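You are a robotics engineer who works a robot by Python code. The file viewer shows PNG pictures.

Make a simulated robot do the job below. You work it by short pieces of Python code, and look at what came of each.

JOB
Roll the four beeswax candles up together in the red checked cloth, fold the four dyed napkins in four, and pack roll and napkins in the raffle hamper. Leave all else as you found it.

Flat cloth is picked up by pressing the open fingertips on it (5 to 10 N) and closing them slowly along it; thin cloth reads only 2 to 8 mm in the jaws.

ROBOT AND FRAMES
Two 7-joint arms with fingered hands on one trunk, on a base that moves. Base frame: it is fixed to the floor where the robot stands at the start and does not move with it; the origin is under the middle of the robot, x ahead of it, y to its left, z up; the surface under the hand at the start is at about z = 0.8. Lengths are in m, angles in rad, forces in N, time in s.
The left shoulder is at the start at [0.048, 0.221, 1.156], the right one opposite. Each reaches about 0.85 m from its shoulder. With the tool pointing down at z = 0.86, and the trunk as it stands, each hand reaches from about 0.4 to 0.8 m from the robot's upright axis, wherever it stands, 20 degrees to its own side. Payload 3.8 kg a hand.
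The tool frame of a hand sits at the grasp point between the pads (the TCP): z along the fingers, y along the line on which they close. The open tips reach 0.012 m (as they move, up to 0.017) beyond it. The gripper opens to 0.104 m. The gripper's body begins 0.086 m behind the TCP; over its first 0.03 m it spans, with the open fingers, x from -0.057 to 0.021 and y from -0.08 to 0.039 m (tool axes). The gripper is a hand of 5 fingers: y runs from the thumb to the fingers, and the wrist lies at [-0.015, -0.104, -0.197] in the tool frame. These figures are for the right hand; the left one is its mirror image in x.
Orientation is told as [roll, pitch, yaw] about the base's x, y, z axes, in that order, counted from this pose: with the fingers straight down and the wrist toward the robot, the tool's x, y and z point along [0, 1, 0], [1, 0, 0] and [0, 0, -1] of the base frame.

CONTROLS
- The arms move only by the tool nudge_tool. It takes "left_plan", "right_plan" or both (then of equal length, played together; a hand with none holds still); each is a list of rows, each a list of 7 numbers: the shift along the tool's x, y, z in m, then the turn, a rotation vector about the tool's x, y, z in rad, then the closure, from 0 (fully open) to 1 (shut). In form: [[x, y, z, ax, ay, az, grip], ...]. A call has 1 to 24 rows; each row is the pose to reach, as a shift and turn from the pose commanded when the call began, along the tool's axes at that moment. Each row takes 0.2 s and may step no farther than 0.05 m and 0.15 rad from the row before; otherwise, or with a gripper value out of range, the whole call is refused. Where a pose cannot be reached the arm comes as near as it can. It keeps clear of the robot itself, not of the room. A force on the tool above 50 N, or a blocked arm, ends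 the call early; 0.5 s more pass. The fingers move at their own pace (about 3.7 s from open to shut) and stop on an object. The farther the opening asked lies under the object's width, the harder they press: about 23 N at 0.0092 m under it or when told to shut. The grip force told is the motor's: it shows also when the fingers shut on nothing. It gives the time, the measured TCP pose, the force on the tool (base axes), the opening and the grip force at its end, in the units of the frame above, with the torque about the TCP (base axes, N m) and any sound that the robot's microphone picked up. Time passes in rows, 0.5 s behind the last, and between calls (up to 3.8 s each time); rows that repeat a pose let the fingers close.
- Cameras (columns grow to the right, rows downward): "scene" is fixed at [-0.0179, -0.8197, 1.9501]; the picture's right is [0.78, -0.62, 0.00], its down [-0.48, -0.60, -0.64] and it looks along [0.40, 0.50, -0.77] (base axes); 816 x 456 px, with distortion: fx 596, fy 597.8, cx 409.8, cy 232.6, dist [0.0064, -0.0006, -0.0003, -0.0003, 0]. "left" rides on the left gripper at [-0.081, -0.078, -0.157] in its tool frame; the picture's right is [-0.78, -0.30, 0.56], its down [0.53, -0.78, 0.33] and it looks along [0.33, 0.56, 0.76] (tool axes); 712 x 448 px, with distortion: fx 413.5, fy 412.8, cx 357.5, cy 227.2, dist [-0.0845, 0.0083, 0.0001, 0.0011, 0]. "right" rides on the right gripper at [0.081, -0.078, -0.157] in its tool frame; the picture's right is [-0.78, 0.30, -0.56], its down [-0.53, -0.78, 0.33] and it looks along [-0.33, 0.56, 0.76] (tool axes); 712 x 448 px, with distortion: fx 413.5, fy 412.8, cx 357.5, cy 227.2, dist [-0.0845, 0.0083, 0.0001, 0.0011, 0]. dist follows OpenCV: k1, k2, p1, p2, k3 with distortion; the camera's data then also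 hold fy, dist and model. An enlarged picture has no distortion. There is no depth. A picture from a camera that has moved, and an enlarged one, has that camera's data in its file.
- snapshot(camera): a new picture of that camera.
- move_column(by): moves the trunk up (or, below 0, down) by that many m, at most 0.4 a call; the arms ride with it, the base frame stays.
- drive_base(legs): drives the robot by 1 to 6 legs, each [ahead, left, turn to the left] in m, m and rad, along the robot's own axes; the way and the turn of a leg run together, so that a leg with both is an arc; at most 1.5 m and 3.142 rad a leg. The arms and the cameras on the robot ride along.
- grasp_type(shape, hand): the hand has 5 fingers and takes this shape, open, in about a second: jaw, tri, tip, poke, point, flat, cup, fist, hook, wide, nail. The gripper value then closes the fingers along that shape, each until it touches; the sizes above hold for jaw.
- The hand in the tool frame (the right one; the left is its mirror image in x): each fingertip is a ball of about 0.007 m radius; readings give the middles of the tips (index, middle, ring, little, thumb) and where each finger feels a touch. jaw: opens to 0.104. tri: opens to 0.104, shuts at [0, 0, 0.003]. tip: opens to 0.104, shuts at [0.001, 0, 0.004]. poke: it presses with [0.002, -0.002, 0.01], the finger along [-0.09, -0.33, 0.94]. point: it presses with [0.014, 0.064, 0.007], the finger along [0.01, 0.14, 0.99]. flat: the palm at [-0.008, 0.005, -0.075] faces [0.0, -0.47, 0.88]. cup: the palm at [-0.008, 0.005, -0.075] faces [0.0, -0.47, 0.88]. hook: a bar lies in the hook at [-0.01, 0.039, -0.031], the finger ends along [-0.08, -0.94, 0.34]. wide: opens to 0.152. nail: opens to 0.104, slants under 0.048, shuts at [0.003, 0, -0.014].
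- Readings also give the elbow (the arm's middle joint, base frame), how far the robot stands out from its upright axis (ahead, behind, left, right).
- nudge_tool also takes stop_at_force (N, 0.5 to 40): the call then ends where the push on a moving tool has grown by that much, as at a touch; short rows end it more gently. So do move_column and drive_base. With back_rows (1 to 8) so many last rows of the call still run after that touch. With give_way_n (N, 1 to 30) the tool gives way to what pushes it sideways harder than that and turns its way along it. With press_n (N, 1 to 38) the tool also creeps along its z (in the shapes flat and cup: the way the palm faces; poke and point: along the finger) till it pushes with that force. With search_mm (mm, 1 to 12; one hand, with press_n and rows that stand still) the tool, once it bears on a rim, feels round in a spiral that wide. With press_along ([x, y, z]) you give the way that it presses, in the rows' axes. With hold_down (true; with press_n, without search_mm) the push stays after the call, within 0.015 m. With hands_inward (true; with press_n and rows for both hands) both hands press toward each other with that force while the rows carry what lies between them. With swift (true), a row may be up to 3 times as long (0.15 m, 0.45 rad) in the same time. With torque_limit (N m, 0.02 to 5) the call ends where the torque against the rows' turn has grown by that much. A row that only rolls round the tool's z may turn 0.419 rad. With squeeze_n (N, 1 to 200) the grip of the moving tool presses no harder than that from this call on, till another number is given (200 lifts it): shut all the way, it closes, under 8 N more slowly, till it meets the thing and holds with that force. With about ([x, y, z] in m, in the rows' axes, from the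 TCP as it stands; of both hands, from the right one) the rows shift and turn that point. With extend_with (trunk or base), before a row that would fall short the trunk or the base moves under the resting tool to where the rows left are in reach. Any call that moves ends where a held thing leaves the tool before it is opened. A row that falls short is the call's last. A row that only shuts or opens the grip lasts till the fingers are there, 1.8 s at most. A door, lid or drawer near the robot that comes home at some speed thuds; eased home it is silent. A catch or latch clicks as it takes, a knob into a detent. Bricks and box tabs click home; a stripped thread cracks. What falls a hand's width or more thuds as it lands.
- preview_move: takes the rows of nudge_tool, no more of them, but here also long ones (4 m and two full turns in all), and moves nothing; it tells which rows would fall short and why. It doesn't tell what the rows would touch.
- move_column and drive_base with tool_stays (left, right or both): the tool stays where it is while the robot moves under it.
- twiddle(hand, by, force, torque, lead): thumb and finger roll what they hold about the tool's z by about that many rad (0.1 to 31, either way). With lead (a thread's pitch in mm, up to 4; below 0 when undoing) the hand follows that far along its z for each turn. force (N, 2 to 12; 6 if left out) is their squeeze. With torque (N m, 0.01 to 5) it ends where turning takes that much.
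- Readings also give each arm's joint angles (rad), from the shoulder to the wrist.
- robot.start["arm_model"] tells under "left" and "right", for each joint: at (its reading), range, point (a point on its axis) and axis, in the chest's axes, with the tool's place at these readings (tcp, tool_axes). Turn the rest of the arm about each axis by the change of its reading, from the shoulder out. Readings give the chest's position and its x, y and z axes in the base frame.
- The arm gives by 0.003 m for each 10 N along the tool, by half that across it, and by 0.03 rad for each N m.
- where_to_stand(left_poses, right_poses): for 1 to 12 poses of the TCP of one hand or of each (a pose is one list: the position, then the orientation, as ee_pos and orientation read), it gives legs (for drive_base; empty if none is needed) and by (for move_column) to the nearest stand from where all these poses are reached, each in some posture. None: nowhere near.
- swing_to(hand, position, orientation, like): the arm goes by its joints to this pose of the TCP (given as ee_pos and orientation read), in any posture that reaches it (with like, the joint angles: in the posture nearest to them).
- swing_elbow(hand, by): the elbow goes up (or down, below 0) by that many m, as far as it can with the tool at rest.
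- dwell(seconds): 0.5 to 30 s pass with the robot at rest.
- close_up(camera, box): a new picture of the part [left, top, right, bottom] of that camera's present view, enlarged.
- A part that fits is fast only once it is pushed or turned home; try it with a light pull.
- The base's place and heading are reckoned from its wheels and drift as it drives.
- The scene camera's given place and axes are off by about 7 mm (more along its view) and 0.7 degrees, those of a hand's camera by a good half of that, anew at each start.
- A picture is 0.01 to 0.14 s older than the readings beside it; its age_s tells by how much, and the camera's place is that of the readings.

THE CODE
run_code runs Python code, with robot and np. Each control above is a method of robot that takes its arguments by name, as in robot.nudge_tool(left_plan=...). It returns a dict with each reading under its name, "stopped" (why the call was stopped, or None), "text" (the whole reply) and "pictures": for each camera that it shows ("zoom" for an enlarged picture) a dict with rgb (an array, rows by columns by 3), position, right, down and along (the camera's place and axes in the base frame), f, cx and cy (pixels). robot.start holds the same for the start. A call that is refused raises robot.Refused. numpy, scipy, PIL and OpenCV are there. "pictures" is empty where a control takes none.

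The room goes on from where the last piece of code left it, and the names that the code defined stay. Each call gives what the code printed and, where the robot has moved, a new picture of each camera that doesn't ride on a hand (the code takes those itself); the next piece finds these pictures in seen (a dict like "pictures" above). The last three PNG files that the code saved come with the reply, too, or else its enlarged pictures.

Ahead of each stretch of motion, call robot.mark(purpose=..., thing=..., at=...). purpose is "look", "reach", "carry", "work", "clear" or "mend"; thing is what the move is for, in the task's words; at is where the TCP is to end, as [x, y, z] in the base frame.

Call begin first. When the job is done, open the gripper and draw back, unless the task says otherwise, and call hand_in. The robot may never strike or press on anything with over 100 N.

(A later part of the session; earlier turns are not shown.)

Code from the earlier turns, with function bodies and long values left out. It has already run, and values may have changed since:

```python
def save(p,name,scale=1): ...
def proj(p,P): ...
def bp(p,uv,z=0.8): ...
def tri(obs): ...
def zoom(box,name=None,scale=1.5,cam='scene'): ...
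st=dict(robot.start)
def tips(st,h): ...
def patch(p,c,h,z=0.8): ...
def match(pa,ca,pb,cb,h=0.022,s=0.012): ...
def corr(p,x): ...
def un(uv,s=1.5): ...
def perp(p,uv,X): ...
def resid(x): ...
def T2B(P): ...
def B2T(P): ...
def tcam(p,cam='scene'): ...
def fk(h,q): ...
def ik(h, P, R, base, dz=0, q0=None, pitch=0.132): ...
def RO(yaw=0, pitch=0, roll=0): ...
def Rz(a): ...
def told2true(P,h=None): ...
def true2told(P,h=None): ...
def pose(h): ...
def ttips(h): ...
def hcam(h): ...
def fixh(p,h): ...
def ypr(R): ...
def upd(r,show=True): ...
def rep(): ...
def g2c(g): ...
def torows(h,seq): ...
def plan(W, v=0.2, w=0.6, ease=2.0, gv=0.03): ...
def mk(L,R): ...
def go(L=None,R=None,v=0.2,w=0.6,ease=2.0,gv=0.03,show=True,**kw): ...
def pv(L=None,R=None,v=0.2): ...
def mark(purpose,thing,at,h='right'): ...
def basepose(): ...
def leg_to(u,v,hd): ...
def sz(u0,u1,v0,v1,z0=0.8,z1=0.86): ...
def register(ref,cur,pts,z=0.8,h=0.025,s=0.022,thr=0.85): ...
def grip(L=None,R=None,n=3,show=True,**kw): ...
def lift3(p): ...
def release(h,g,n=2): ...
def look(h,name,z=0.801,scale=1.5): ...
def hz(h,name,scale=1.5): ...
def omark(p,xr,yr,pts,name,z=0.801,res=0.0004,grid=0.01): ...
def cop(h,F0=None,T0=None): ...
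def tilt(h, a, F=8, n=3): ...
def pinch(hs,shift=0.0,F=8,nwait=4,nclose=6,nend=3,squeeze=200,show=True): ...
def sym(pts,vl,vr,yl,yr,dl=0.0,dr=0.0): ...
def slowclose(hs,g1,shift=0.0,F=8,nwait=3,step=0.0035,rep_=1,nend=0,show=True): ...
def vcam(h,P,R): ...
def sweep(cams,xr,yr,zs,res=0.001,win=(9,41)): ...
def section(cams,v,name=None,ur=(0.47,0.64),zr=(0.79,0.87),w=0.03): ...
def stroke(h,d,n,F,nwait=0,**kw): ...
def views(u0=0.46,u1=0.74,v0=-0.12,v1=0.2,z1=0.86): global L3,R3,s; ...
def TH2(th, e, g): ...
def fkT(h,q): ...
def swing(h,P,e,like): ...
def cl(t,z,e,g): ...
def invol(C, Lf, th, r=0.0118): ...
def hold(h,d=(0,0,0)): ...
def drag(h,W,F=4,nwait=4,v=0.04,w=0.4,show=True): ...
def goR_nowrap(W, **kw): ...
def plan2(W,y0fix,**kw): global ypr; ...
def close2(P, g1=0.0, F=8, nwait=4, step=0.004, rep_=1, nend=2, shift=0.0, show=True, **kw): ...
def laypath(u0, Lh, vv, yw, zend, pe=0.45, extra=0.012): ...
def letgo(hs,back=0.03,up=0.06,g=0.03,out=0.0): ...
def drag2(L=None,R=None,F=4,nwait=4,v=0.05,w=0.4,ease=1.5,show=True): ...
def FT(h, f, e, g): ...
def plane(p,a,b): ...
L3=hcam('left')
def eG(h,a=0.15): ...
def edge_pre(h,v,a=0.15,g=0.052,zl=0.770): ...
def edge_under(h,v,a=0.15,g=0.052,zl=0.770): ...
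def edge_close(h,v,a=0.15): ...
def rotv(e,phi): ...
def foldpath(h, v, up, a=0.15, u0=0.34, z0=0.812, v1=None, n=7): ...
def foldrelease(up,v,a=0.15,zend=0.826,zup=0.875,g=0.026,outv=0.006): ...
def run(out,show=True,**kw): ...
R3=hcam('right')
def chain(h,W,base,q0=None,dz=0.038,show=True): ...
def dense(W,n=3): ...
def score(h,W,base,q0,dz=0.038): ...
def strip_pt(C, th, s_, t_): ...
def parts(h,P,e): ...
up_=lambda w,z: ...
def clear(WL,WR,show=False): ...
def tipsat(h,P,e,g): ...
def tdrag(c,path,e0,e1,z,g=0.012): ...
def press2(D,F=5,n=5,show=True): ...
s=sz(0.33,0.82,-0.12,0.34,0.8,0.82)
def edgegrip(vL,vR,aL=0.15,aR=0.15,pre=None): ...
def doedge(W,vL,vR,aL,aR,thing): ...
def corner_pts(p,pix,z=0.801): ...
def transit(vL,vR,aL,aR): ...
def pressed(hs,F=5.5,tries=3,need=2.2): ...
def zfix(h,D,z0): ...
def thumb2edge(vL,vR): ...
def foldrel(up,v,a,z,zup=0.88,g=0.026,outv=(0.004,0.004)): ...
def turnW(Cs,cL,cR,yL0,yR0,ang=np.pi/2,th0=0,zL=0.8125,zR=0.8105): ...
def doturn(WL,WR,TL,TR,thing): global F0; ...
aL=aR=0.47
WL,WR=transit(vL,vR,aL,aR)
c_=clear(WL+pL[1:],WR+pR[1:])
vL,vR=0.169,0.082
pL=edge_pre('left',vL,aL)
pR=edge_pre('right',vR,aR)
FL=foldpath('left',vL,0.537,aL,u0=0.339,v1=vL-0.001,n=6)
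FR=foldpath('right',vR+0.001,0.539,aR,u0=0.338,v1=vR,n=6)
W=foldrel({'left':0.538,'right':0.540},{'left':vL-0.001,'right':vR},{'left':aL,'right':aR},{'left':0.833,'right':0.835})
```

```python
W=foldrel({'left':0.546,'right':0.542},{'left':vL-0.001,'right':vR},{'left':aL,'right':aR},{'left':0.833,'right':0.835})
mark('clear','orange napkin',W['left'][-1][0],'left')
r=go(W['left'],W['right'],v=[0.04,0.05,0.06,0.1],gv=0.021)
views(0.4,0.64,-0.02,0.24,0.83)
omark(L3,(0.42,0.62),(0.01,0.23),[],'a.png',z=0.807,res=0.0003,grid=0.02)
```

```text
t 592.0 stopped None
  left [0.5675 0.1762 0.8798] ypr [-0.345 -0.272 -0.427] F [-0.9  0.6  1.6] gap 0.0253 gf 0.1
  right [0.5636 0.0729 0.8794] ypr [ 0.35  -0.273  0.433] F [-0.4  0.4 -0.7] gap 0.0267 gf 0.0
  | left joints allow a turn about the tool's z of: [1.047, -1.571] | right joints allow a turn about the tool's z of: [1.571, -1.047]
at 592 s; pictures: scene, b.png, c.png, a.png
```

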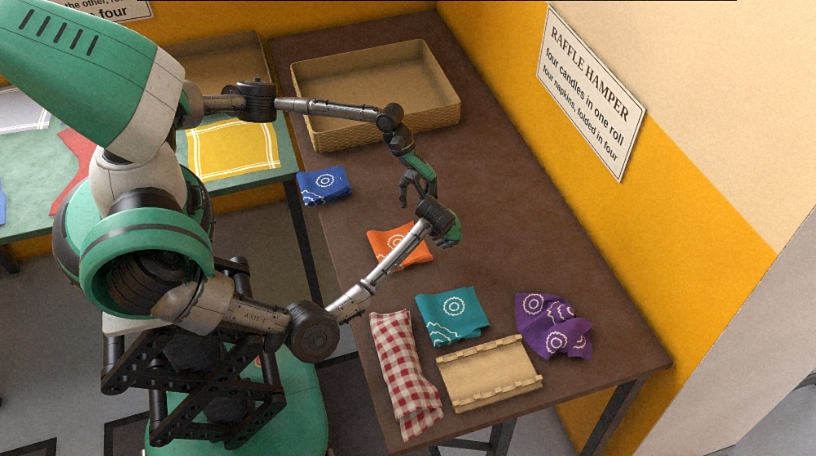

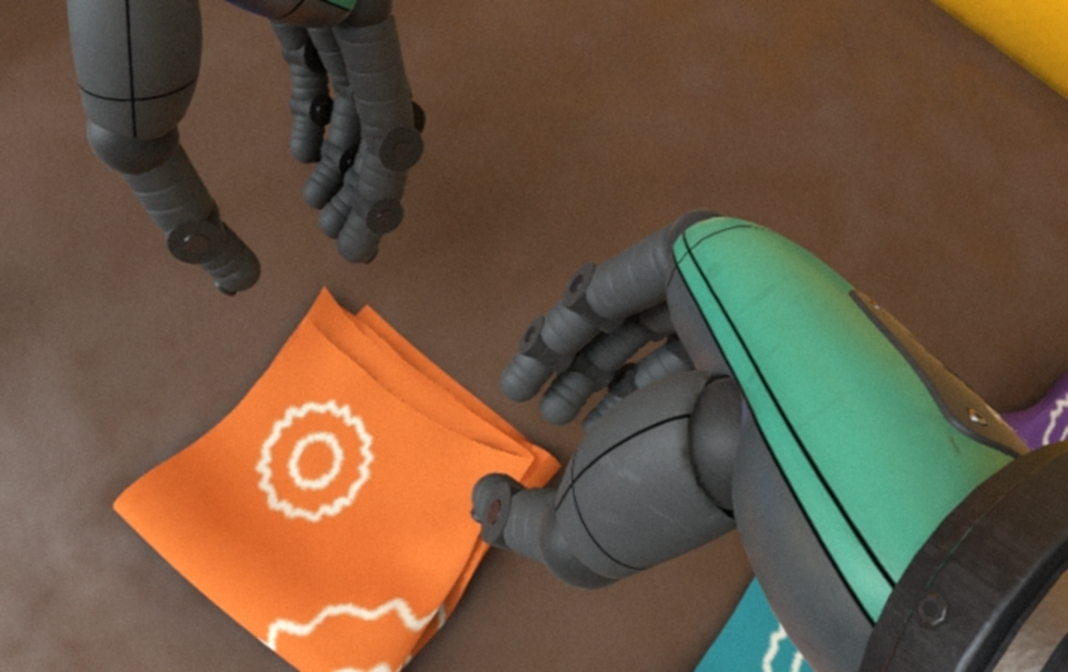

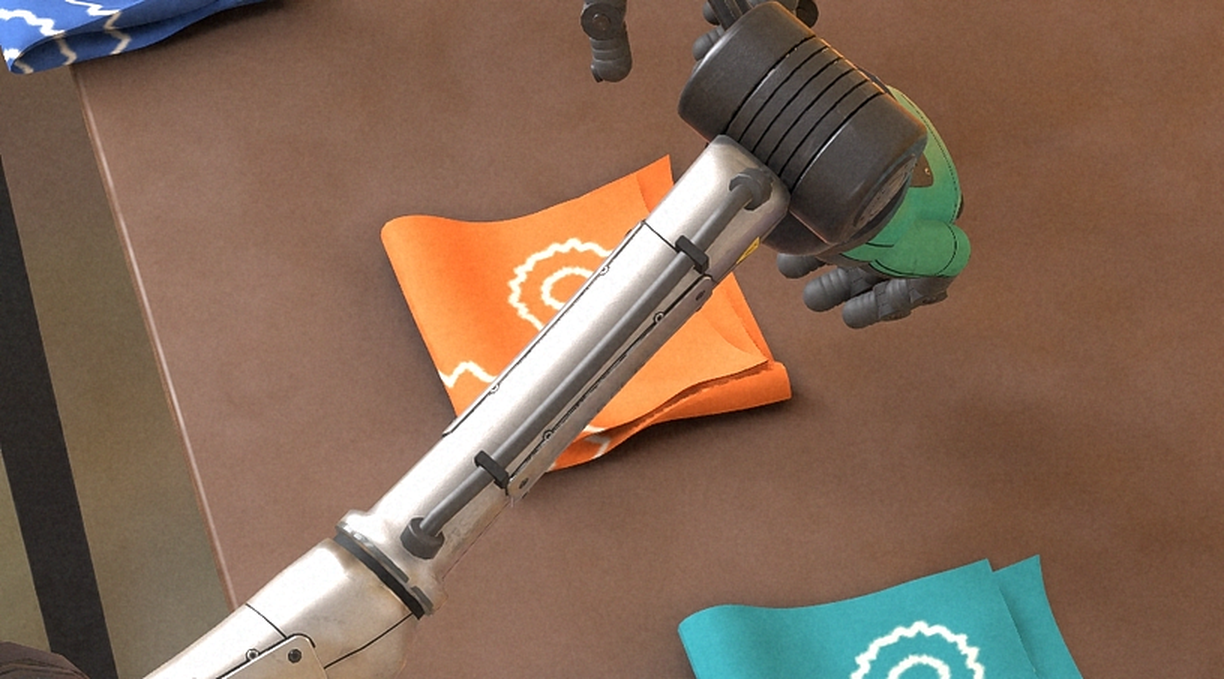

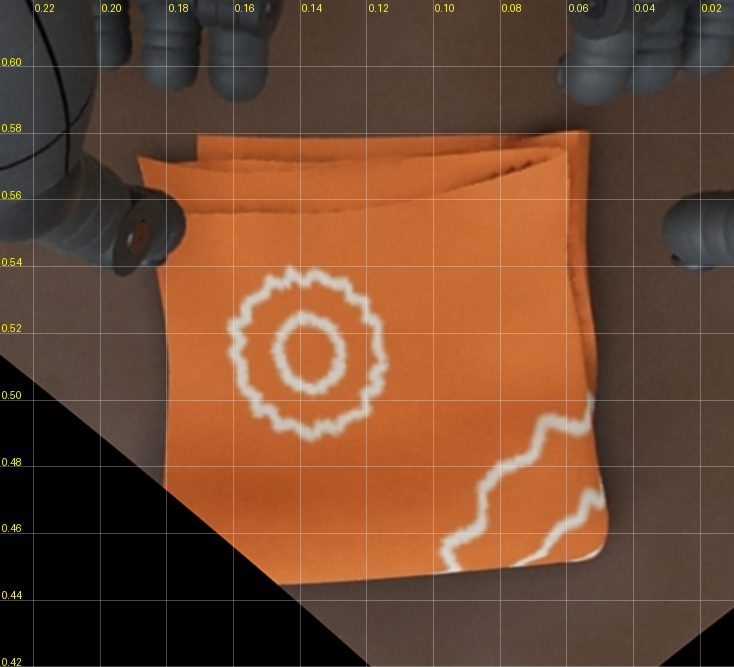

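```python
s=sz(0.69,0.88,-0.31,-0.07,0.8,0.85);save(s,'a.png',1.6);omark(s,(0.68,0.89),(-0.32,-0.06),[],'b.png',z=0.802,res=0.0003,grid=0.02)
c=proj(R3,np.array([[u,v,0.81] for u in(0.7,0.86) for v in(-0.09,-0.29)]));print(c)
c=proj(L3,np.array([[u,v,0.81] for u in(0.7,0.86) for v in(-0.09,-0.29)]));print(c)
```

```text
[[644.6061 307.0056]
 [850.2992 476.9876]
 [717.571  156.2724]
 [894.9675 303.883 ]]
[[ 513.2136  -25.9815]
 [ 655.2564 -127.0703]
 [ 384.772  -109.9776]
 [ 525.5144 -192.9923]]
at 592 s; pictures: a.png, b.png
```

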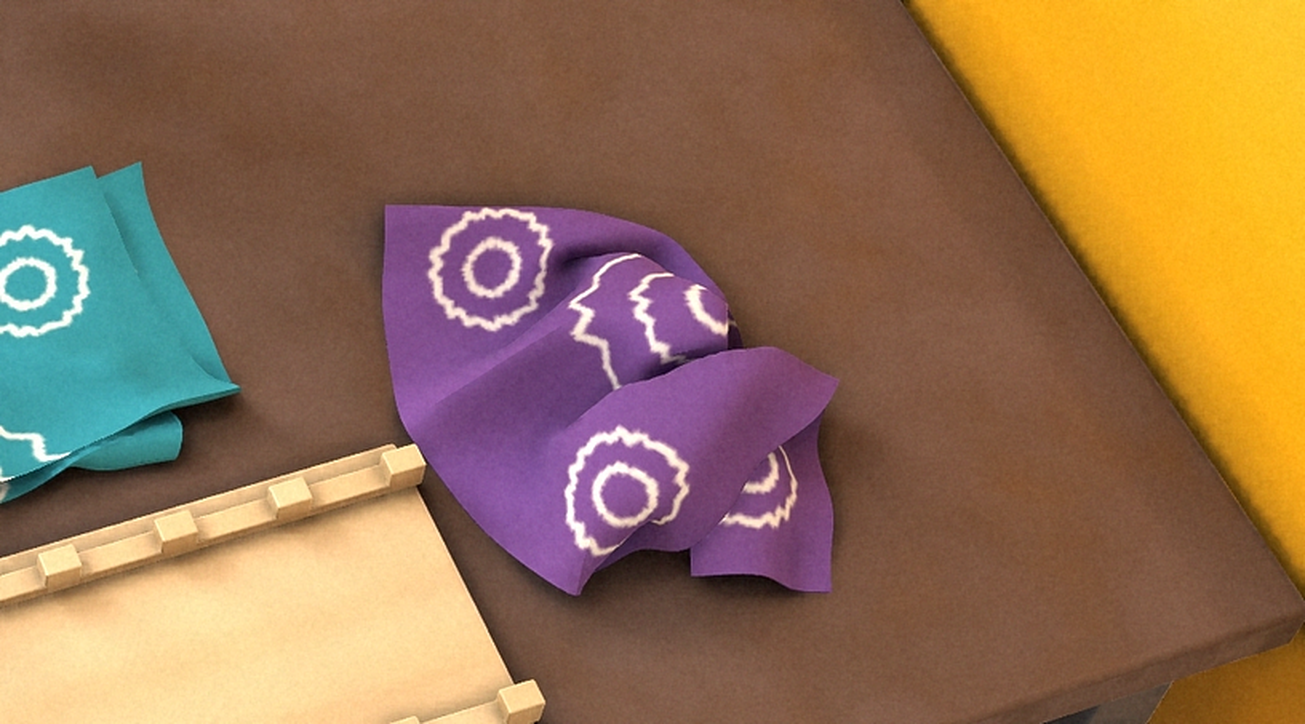

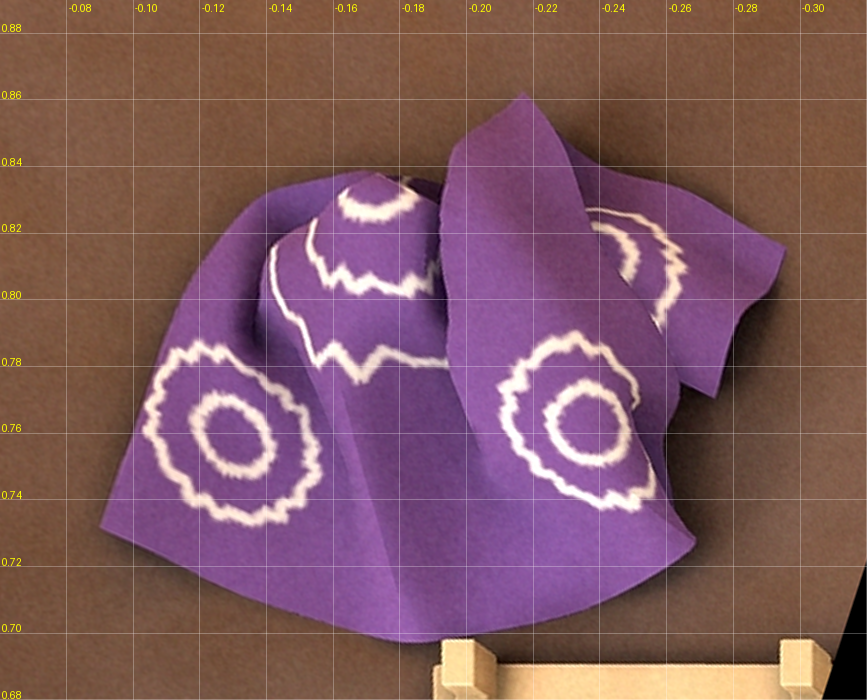

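```python
eLo=(-0.3,0.35,0);eRp=(0.1,0.35,0)
cO=np.array([0.517,0.157]);cP=np.array([0.738,-0.113])
PL=TH2((*cO,0.8145),eLo,0.012);PR=TH2((*cP,0.812),eRp,0.012)
WL=[((0.545,0.172,0.878),(-0.32,0.05,-0.2),0.018),(PL+[0,0,0.025],eLo,0.012)]
WR=[((0.64,-0.02,0.895),(0.22,0.05,0.2),0.018),(PR+[-0.015,0,0.05],eRp,0.012)]
pv(WL+[(PL,eLo,0.012)],WR+[(PR,eRp,0.012)]);print(clear(WL,WR))
mark('reach','purple napkin',PR,'right')
r=go(WL,WR,v=[0.18,0.16])
R3=hcam('right');save(R3,'a.png',1.5)
c=proj(R3,np.array([[u,v,0.81] for u in(0.7,0.86) for v in(-0.08,-0.29)]));print(c)
omark(R3,(0.68,0.89),(-0.32,-0.06),[cP],'b.png',z=0.802,res=0.0003,grid=0.02)
```

```text
11 rows; every row is in reach
left fingertips at the last pose, as now bent (base frame): [[0.565, -0.054, 0.826], [0.575, -0.04, 0.826], [0.584, -0.026, 0.83], [0.591, -0.014, 0.842], [0.538, -0.025, 0.813]]
right fingertips at the last pose, as now bent (base frame): [[0.686, -0.363, 0.82], [0.682, -0.38, 0.82], [0.677, -0.396, 0.824], [0.671, -0.409, 0.836], [0.648, -0.36, 0.807]]
0.113
t 594.2 stopped None
  left [0.528  0.1535 0.8482] ypr [-0.3    0.345 -0.005] F [-0.4  0.9  1.8] gap 0.0112 gf 0.0
  right [ 0.7337 -0.112   0.8696] ypr [0.101 0.349 0.   ] F [-0.7 -0.2 -1. ] gap 0.0138 gf 0.1
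  | left joints allow a turn about the tool's z of: [0.873, -2.094] | right joints allow a turn about the tool's z of: [1.396, -0.873]
[[203.2607 370.6403]
 [503.287  534.8833]
 [298.0652 197.3158]
 [484.8244 337.9084]]
at 594 s; pictures: scene, a.png, b.png
```

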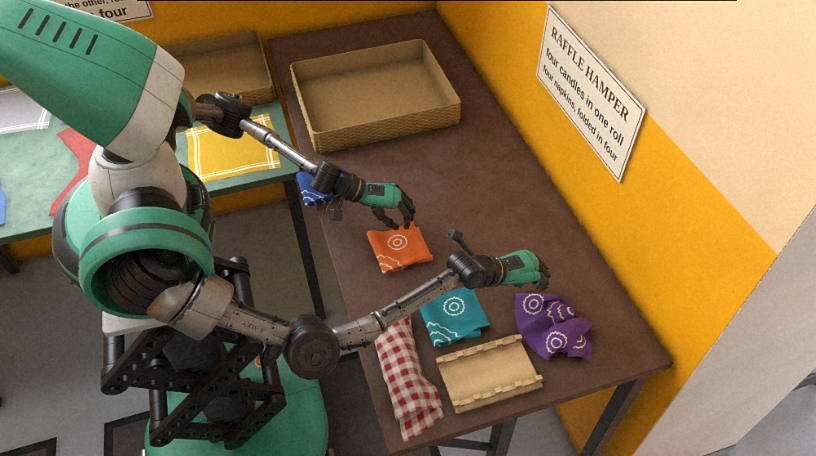

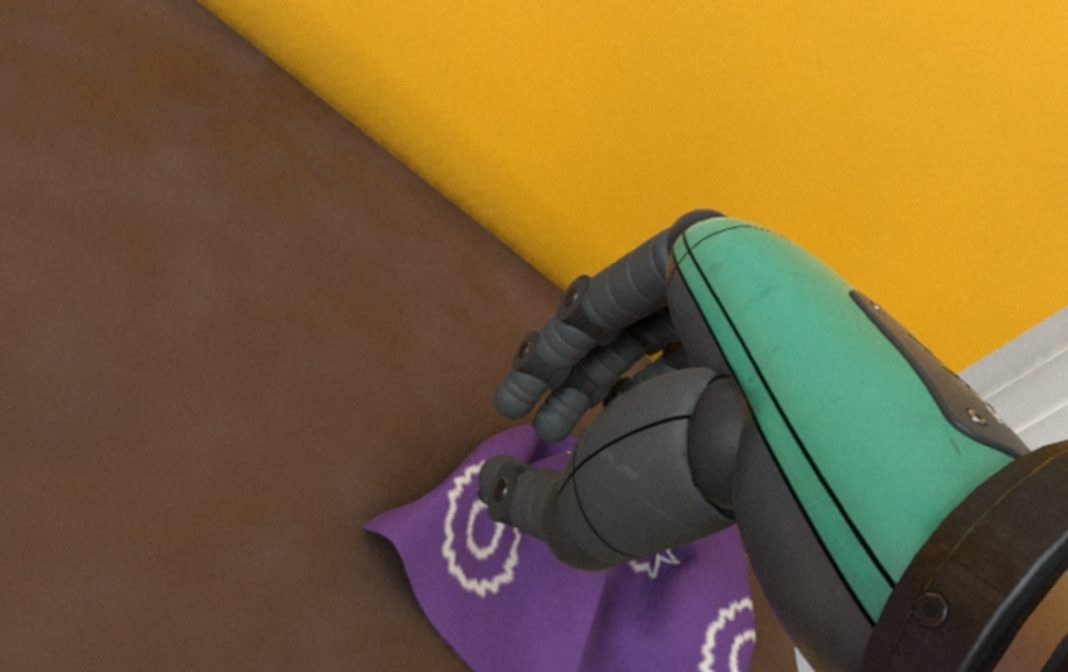

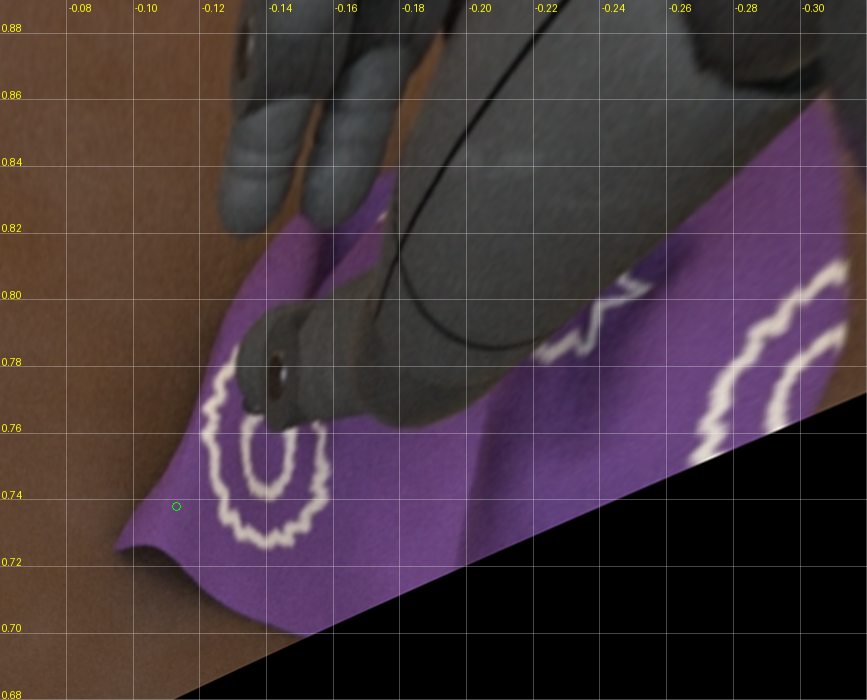

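```python
print('tip',tri([(s,un((386,205),1.6)),(R3,un((363,527)))]))
print('circle',tri([(s,un((491,268),1.6)),(R3,un((484,529)))]))
z=fixh(zoom([220,270,400,448],cam='right'),'right');save(z,'a.png',1.6)
s2=sz(0.70,0.80,-0.18,-0.08,0.8,0.83);save(s2,'b.png',1.4)
# hem points: intersect the hem curves seen in the two pictures
hs=[(386,205),(383,260),(384,320),(391,370),(400,415),(415,447)];hr=np.array([(363,527),(380,534),(397,549),(407,575),(415,600),(435,632),(455,657),(470,671)],float)
from scipy.interpolate import interp1d
hrd=interp1d(np.arange(len(hr)),hr,axis=0)(np.linspace(0,len(hr)-1,200))
for q in hs:
    best=min(((np.linalg.norm(proj(R3,bp(s,un(q,1.6),z_))-un(hrd),axis=1).min(),z_) for z_ in np.arange(0.795,0.85,0.001)))
    print(q,np.round(bp(s,un(q,1.6),best[1]),3),round(best[0],1))
```

```text
tip (array([ 0.7277, -0.0934,  0.8043]), [array([-3.9,  4. ]), array([ 2. , -6.6])])
circle (array([ 0.7519, -0.1364,  0.8097]), [array([-3.9,  4.4]), array([ 1.3, -6.2])])
(386, 205) [ 0.731 -0.092  0.805] 13.7
(383, 260) [ 0.72  -0.113  0.802] 0.3
(384, 320) [ 0.712 -0.135  0.795] 3.9
(391, 370) [ 0.705 -0.157  0.795] 6.8
(400, 415) [ 0.7   -0.176  0.795] 37.4
(415, 447) [ 0.7   -0.19   0.795] 60.5
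at 594 s; pictures: a.png, b.png
```

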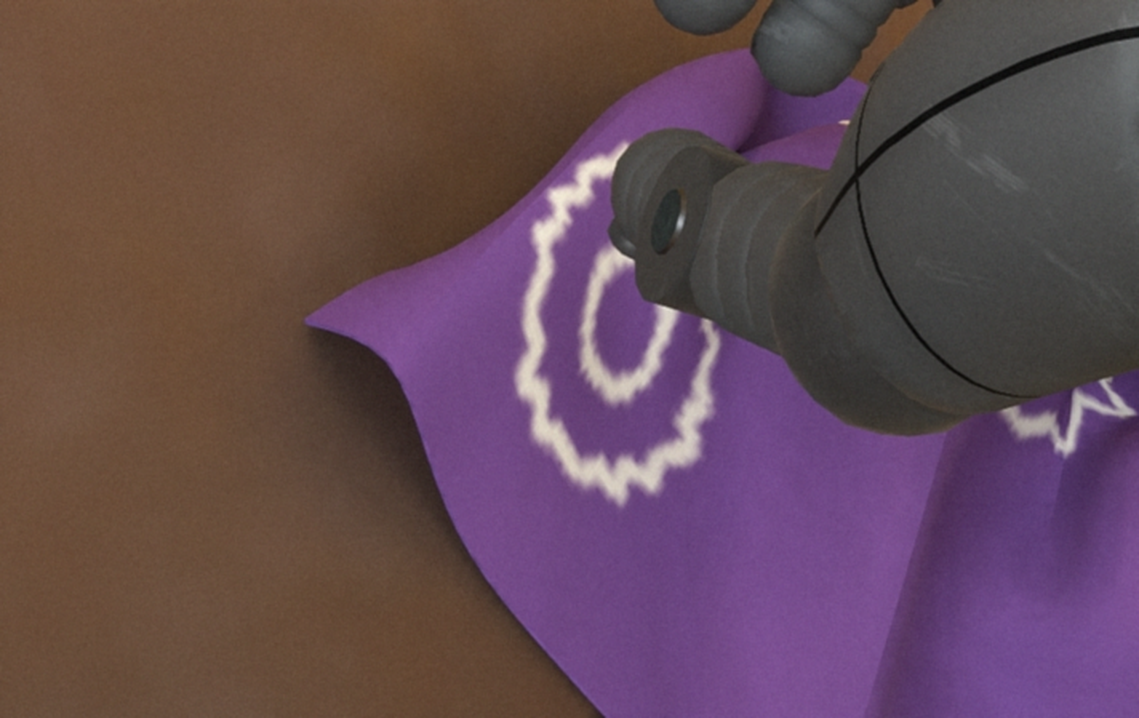

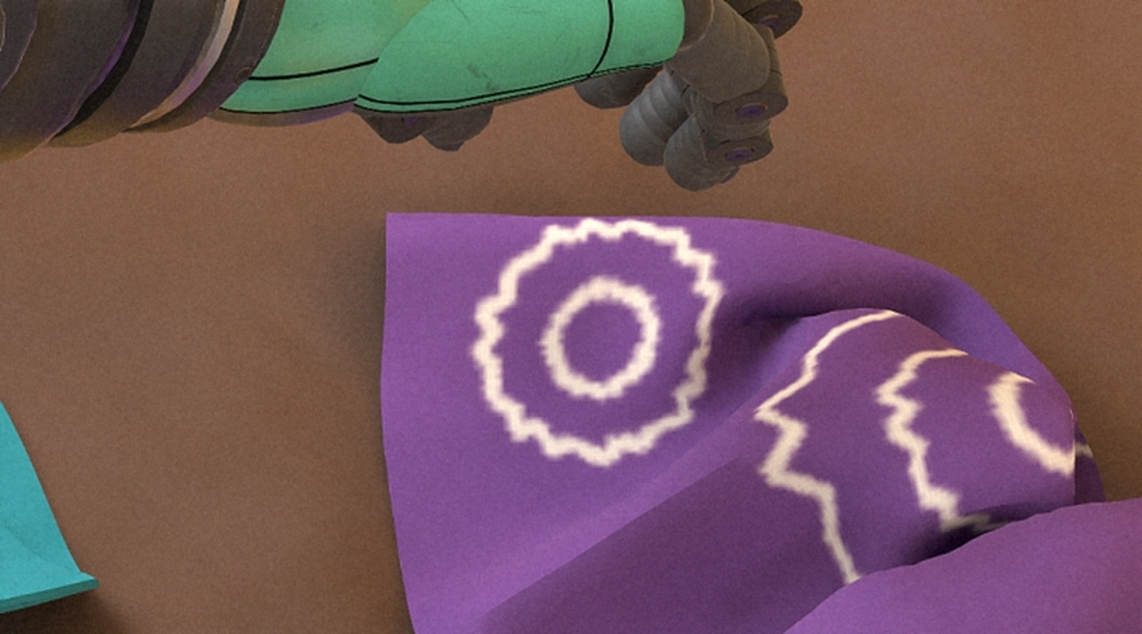

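```python
cP=np.array([0.728,-0.119]);PR=TH2((*cP,0.8105),eRp,0.012);PL=TH2((*cO,0.8135),eLo,0.012)
DL=tdrag(cO,[(0.012,0.06),(0.026,0.125),(0.032,0.2),(0.033,0.275)],eLo,(-0.4,0.35,0),0.811)
DR=tdrag(cP,[(0.013,0.085),(0.004,0.18),(-0.025,0.265),(-0.06,0.335)],eRp,(0.55,0.35,0),0.808)
pv([(PL,eLo,0.012)]+DL,[(PR,eRp,0.012)]+DR);print(clear([(PL,eLo,0.012)]+DL,[(PR,eRp,0.012)]+DR))
```

```text
13 rows; every row is in reach
left fingertips at the last pose, as now bent (base frame): [[0.684, 0.195, 0.82], [0.696, 0.207, 0.821], [0.706, 0.221, 0.824], [0.715, 0.233, 0.836], [0.669, 0.217, 0.812]]
right fingertips at the last pose, as now bent (base frame): [[0.728, -0.018, 0.814], [0.731, -0.034, 0.814], [0.734, -0.051, 0.818], [0.734, -0.066, 0.83], [0.704, -0.028, 0.805]]
0.201
at 594 s; pictures: scene
```

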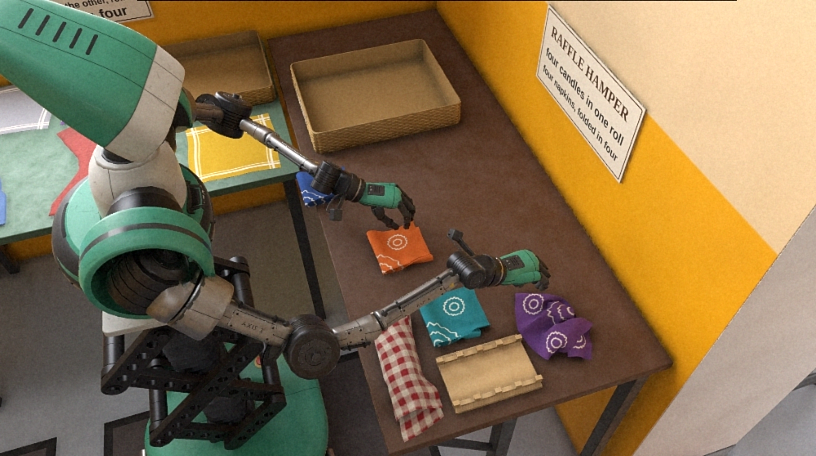

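```python
r=go([(PL+[0,0,0.01],eLo,0.012),(PL,eLo,0.012)],[(PR+[-0.002,0,0.018],eRp,0.012),(PR,eRp,0.012)],v=[0.1,0.05],show=False)
print({h:B2T(st[h+'_ft_force']) for h in('left','right')})
F0={'left':np.array([0,0,1.8]),'right':np.array([0,0,-0.7])}
mark('work','purple napkin',DR[-1][0],'right')
if pressed(['left','right']):
    rep();DL=zfix('left',DL,DL[0][0][2]);DR=zfix('right',DR,DR[0][0][2])
    r=drag2(DL[:2],DR[:2],F=5.3,nwait=0,v=0.065)
views(0.45,0.9,-0.3,0.35,0.84);omark(s,(0.45,0.9),(-0.3,0.35),[ttips('right')[4]],'a.png',res=0.0006,grid=0.02)
```

```text
{'left': array([-0.4258,  1.1219,  2.6   ]), 'right': array([ 0. ,  0. , -0.8])}
t 597.0 stopped None
  left [0.5283 0.1535 0.8203] ypr [-0.303  0.354  0.004] F [-0.8  1.7  6. ] gap 0.0118 gf 0.0
  right [ 0.74   -0.1172  0.8128] ypr [0.101 0.353 0.   ] F [-1.7 -0.2  5.1] gap 0.0135 gf 0.1
  | left_mean force: [-0.17, 1.72, 5.13] | right_mean force: [-1.41, 0.25, 4.28] | left joints allow a turn about the tool's z of: [0.873, -2.443] | right joints allow a turn about the tool's z of: [1.047, -0.175]
t 600.5 stopped None
  left [0.5539 0.2769 0.8221] ypr [-0.349  0.348 -0.004] F [-0.3  0.1  4. ] gap 0.013 gf 0.1
  right [0.7438 0.0637 0.8102] ypr [ 0.318  0.349 -0.002] F [ 0.  -1.2  3.7] gap 0.0112 gf 1.2
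  | right_touch: [-, -, -, -, [0.0035, -0.0096, 0.011]] | left joints allow a turn about the tool's z of: [0.349, -3.665] | right joints allow a turn about the tool's z of: [0.0, 0.0]
at 600 s; pictures: scene, b.png, c.png, a.png
```

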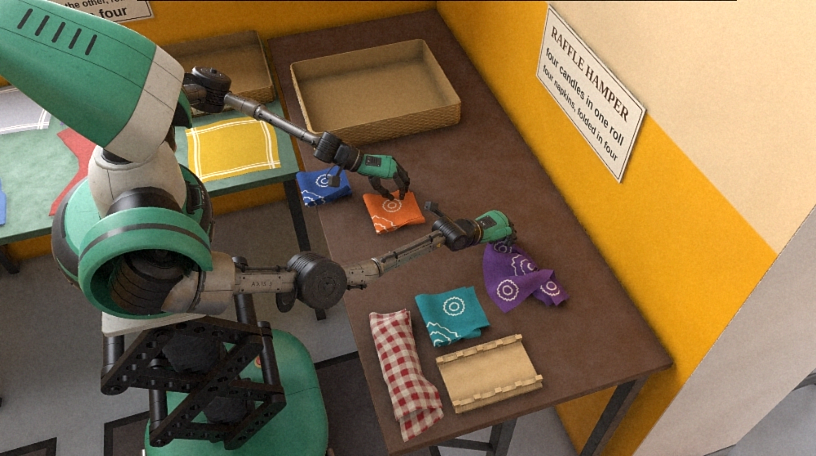

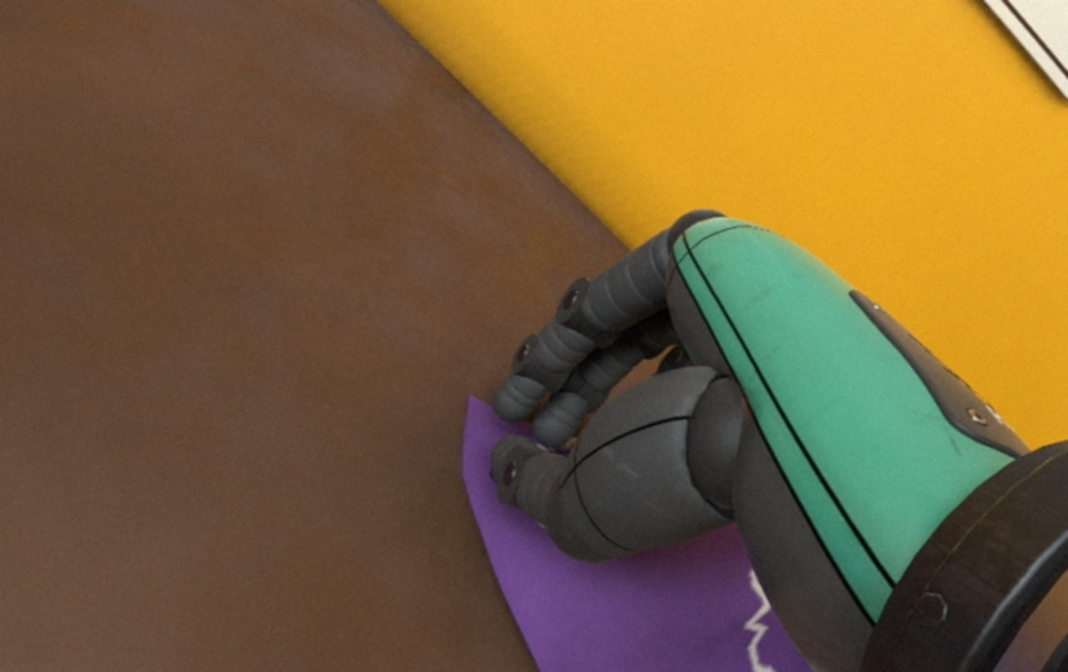

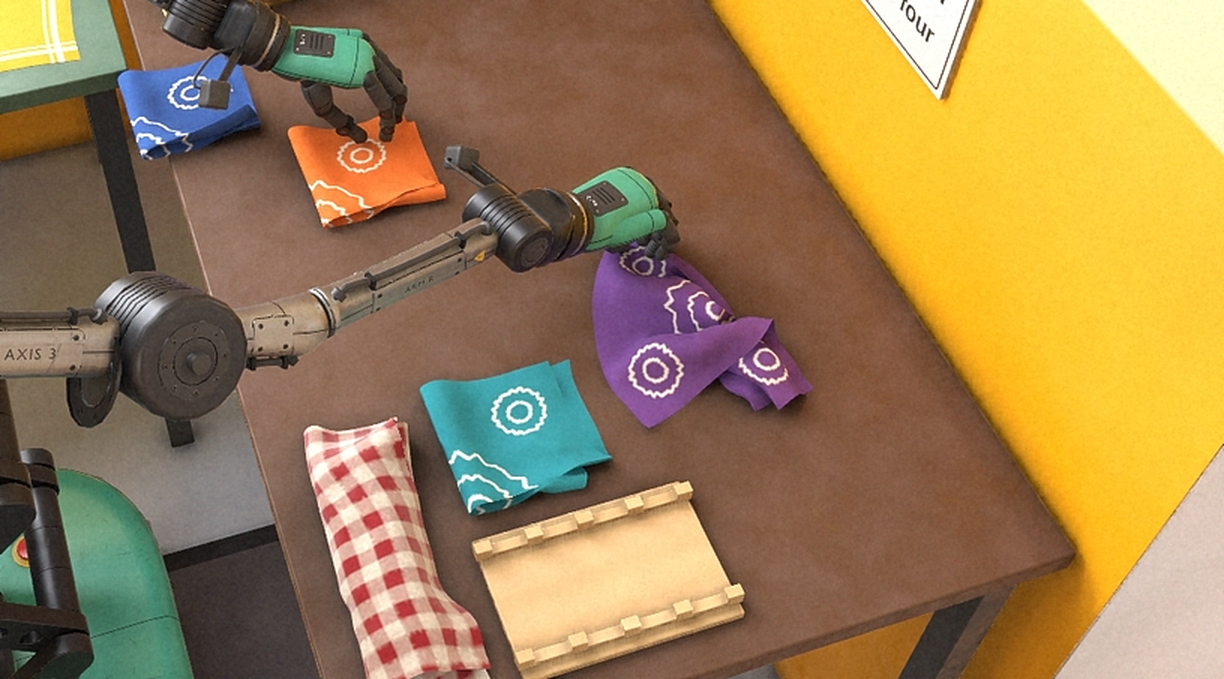

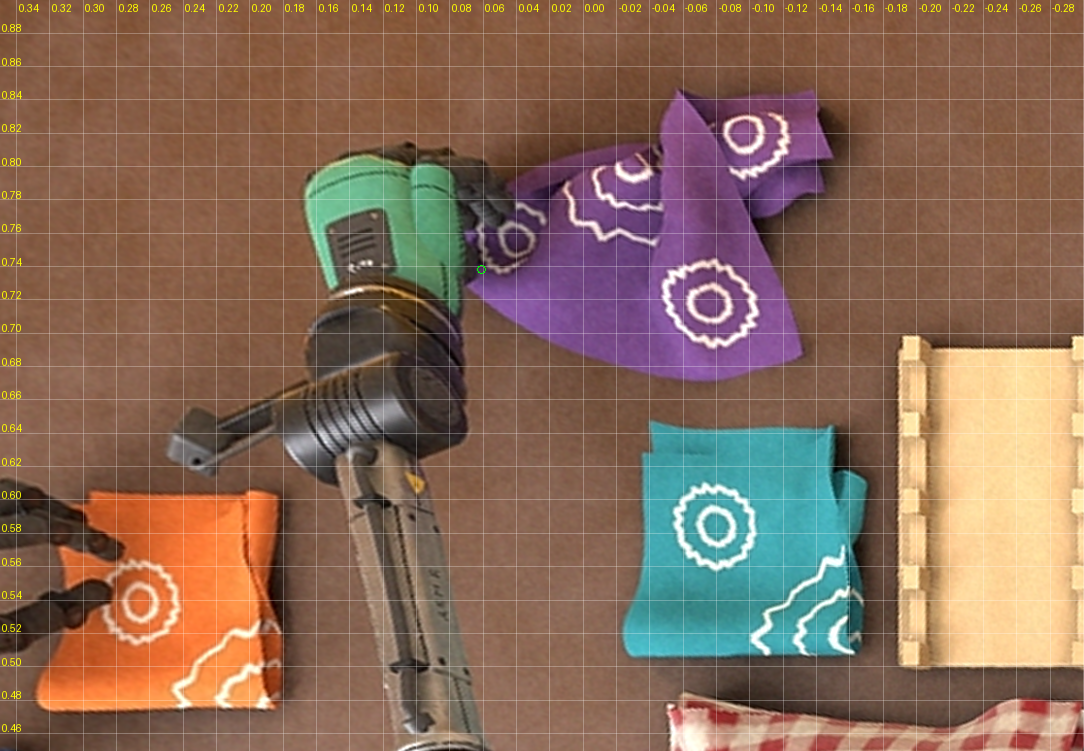

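```python
DL2=zfix('left',DL[2:],DL[1][0][2]);DR2=zfix('right',DR[2:],DR[1][0][2])
r=drag2(DL2,DR2,F=5.3,nwait=0,v=0.065)
views(0.42,0.9,-0.15,0.5,0.84);omark(s,(0.42,0.9),(-0.15,0.5),[ttips('right')[4]],'a.png',res=0.0006,grid=0.02)
```

```text
t 603.7 stopped None
  left [0.5614 0.4278 0.8223] ypr [-0.394  0.353  0.002] F [-0.2 -0.1  5.2] gap 0.0145 gf 0.1
  right [0.6783 0.2225 0.8111] ypr [0.546 0.353 0.002] F [ 0.7 -1.1  5. ] gap 0.009 gf 0.1
  | right_touch: [-, -, -, -, [0.002, -0.0095, 0.0113]] | left joints allow a turn about the tool's z of: [0.0, 0.0] | right joints allow a turn about the tool's z of: [0.524, 0.0]
at 604 s; pictures: scene, b.png, c.png, a.png
```

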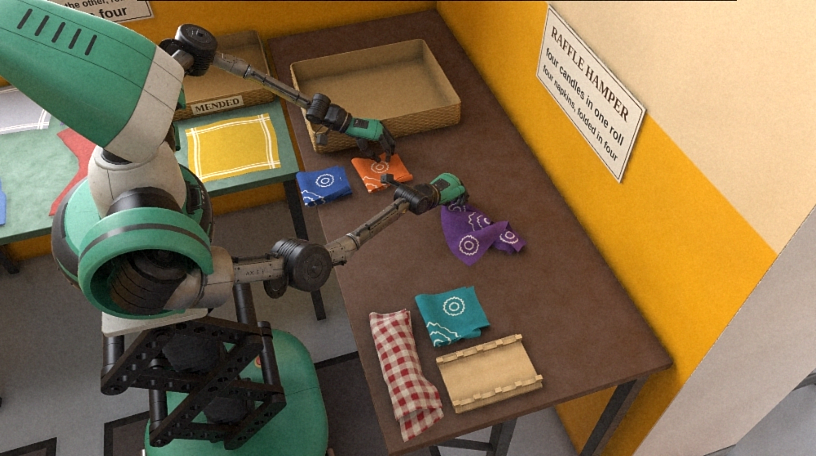

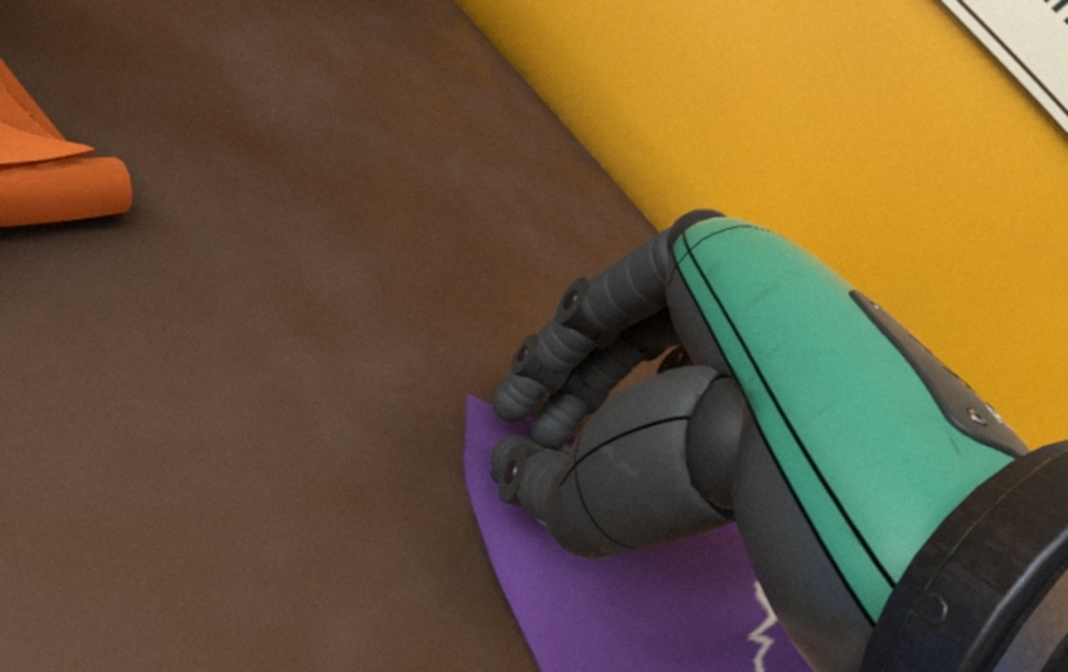

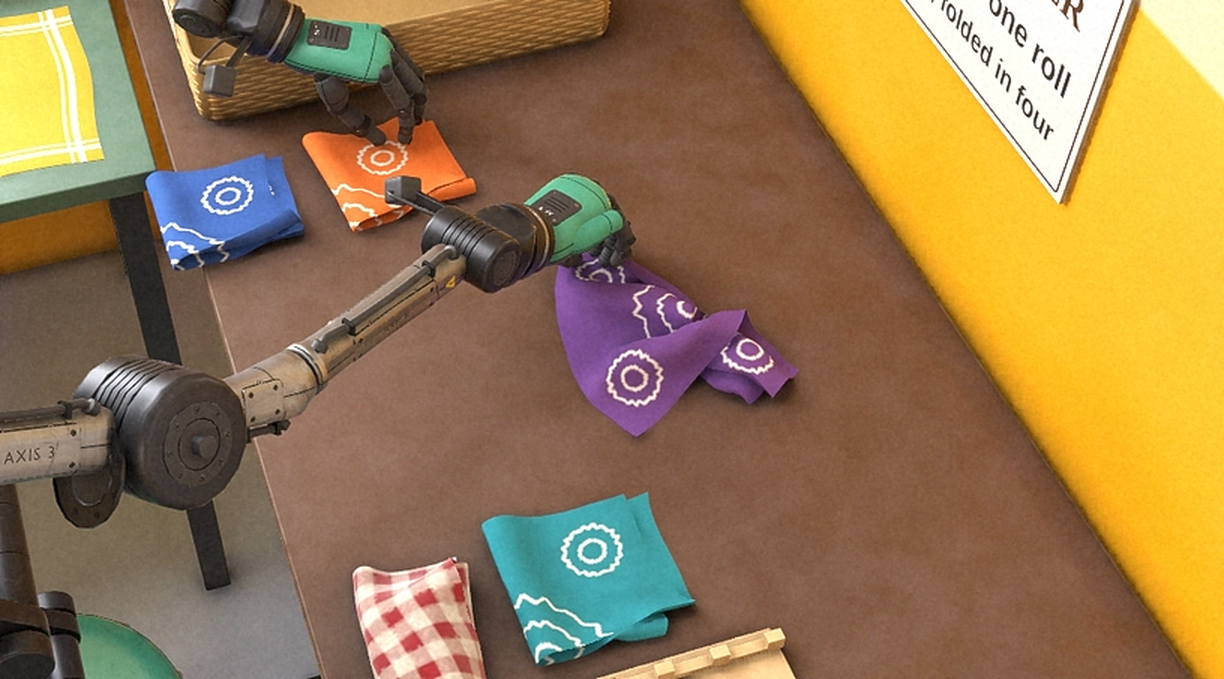

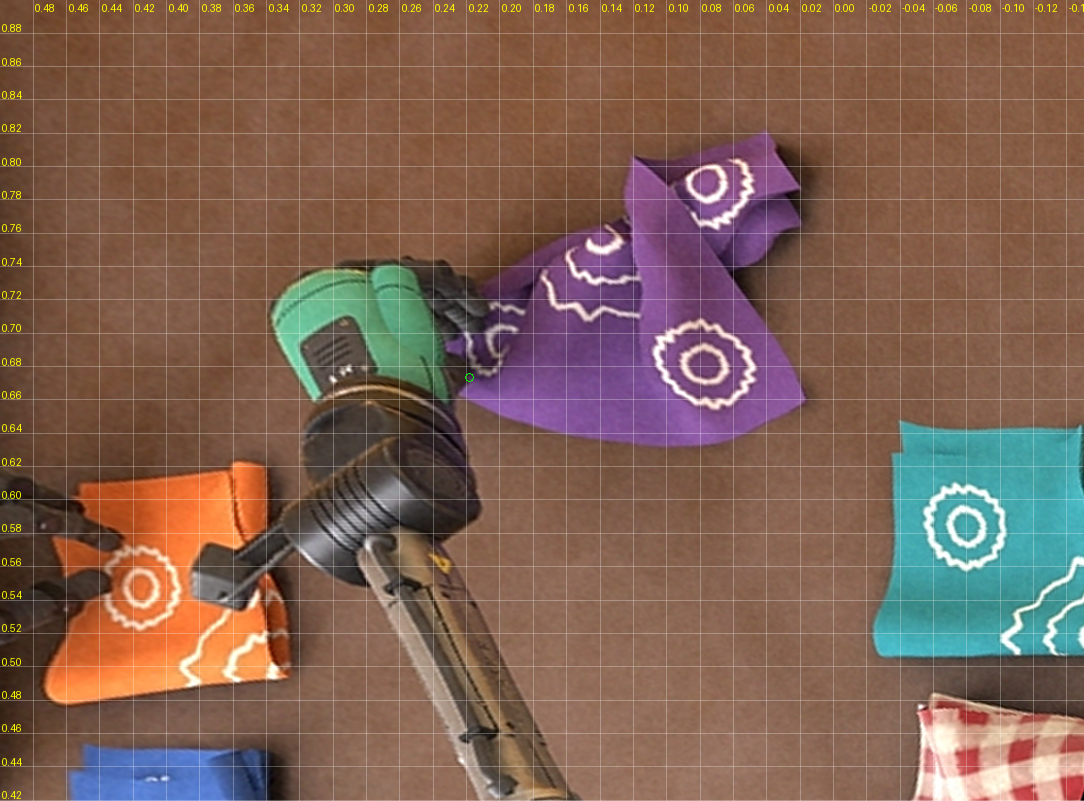

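```python
eL0=(-0.22,0.35,0);eR0=(0.15,0.35,0)
cL=np.array([0.672,0.222]);cR=np.array([0.668,0.05])
PL=TH2((*cL,0.813),eL0,0.012);PR=TH2((*cR,0.810),eR0,0.012)
pl=pose('left')[0];pr=pose('right')[0]
WL=[(pl+[0,0,0.03],None,0.012),((0.61,0.35,0.88),(-0.32,0.35,0),0.012),(PL+[-0.012,0.01,0.045],eL0,0.012)]
WR=[(pr+[-0.003,-0.002,0.03],None,0.014),((0.67,0.13,0.88),(0.35,0.35,0),0.012),(PR+[-0.008,0,0.04],eR0,0.012)]
pv(WL,WR);c_=clear(WL,WR);print(c_)
if c_>0.055:
    mark('reach','purple napkin',PL,'left')
    r=go(WL,WR,v=[0.08,0.2,0.18])
    views(0.6,0.85,-0.02,0.3,0.84)
    omark(L3,(0.6,0.85),(-0.02,0.3),[cL,cR],'a.png',z=0.804,res=0.0004,grid=0.02);omark(R3,(0.6,0.85),(-0.02,0.3),[cL,cR],'b.png',z=0.801,res=0.0004,grid=0.02)
```

```text
8 rows; every row is in reach
left fingertips at the last pose, as now bent (base frame): [[0.721, -0.027, 0.863], [0.73, -0.013, 0.863], [0.739, 0.001, 0.868], [0.746, 0.015, 0.88], [0.702, -0.008, 0.855]]
right fingertips at the last pose, as now bent (base frame): [[0.664, -0.181, 0.852], [0.66, -0.197, 0.851], [0.651, -0.213, 0.853], [0.646, -0.226, 0.865], [0.645, -0.184, 0.847]]
0.066
t 606.2 stopped None
  left [0.6712 0.2291 0.862 ] ypr [-0.227  0.347  0.007] F [-0.4  1.1  1.7] gap 0.0107 gf 0.1
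  right [0.6736 0.0521 0.8537] ypr [0.161 0.348 0.002] F [-0.3  0.4 -0.8] gap 0.012 gf 0.1
  | left joints allow a turn about the tool's z of: [0.349, -1.92] | right joints allow a turn about the tool's z of: [1.571, -1.571]
at 606 s; pictures: scene, c.png, a.png, b.png
```

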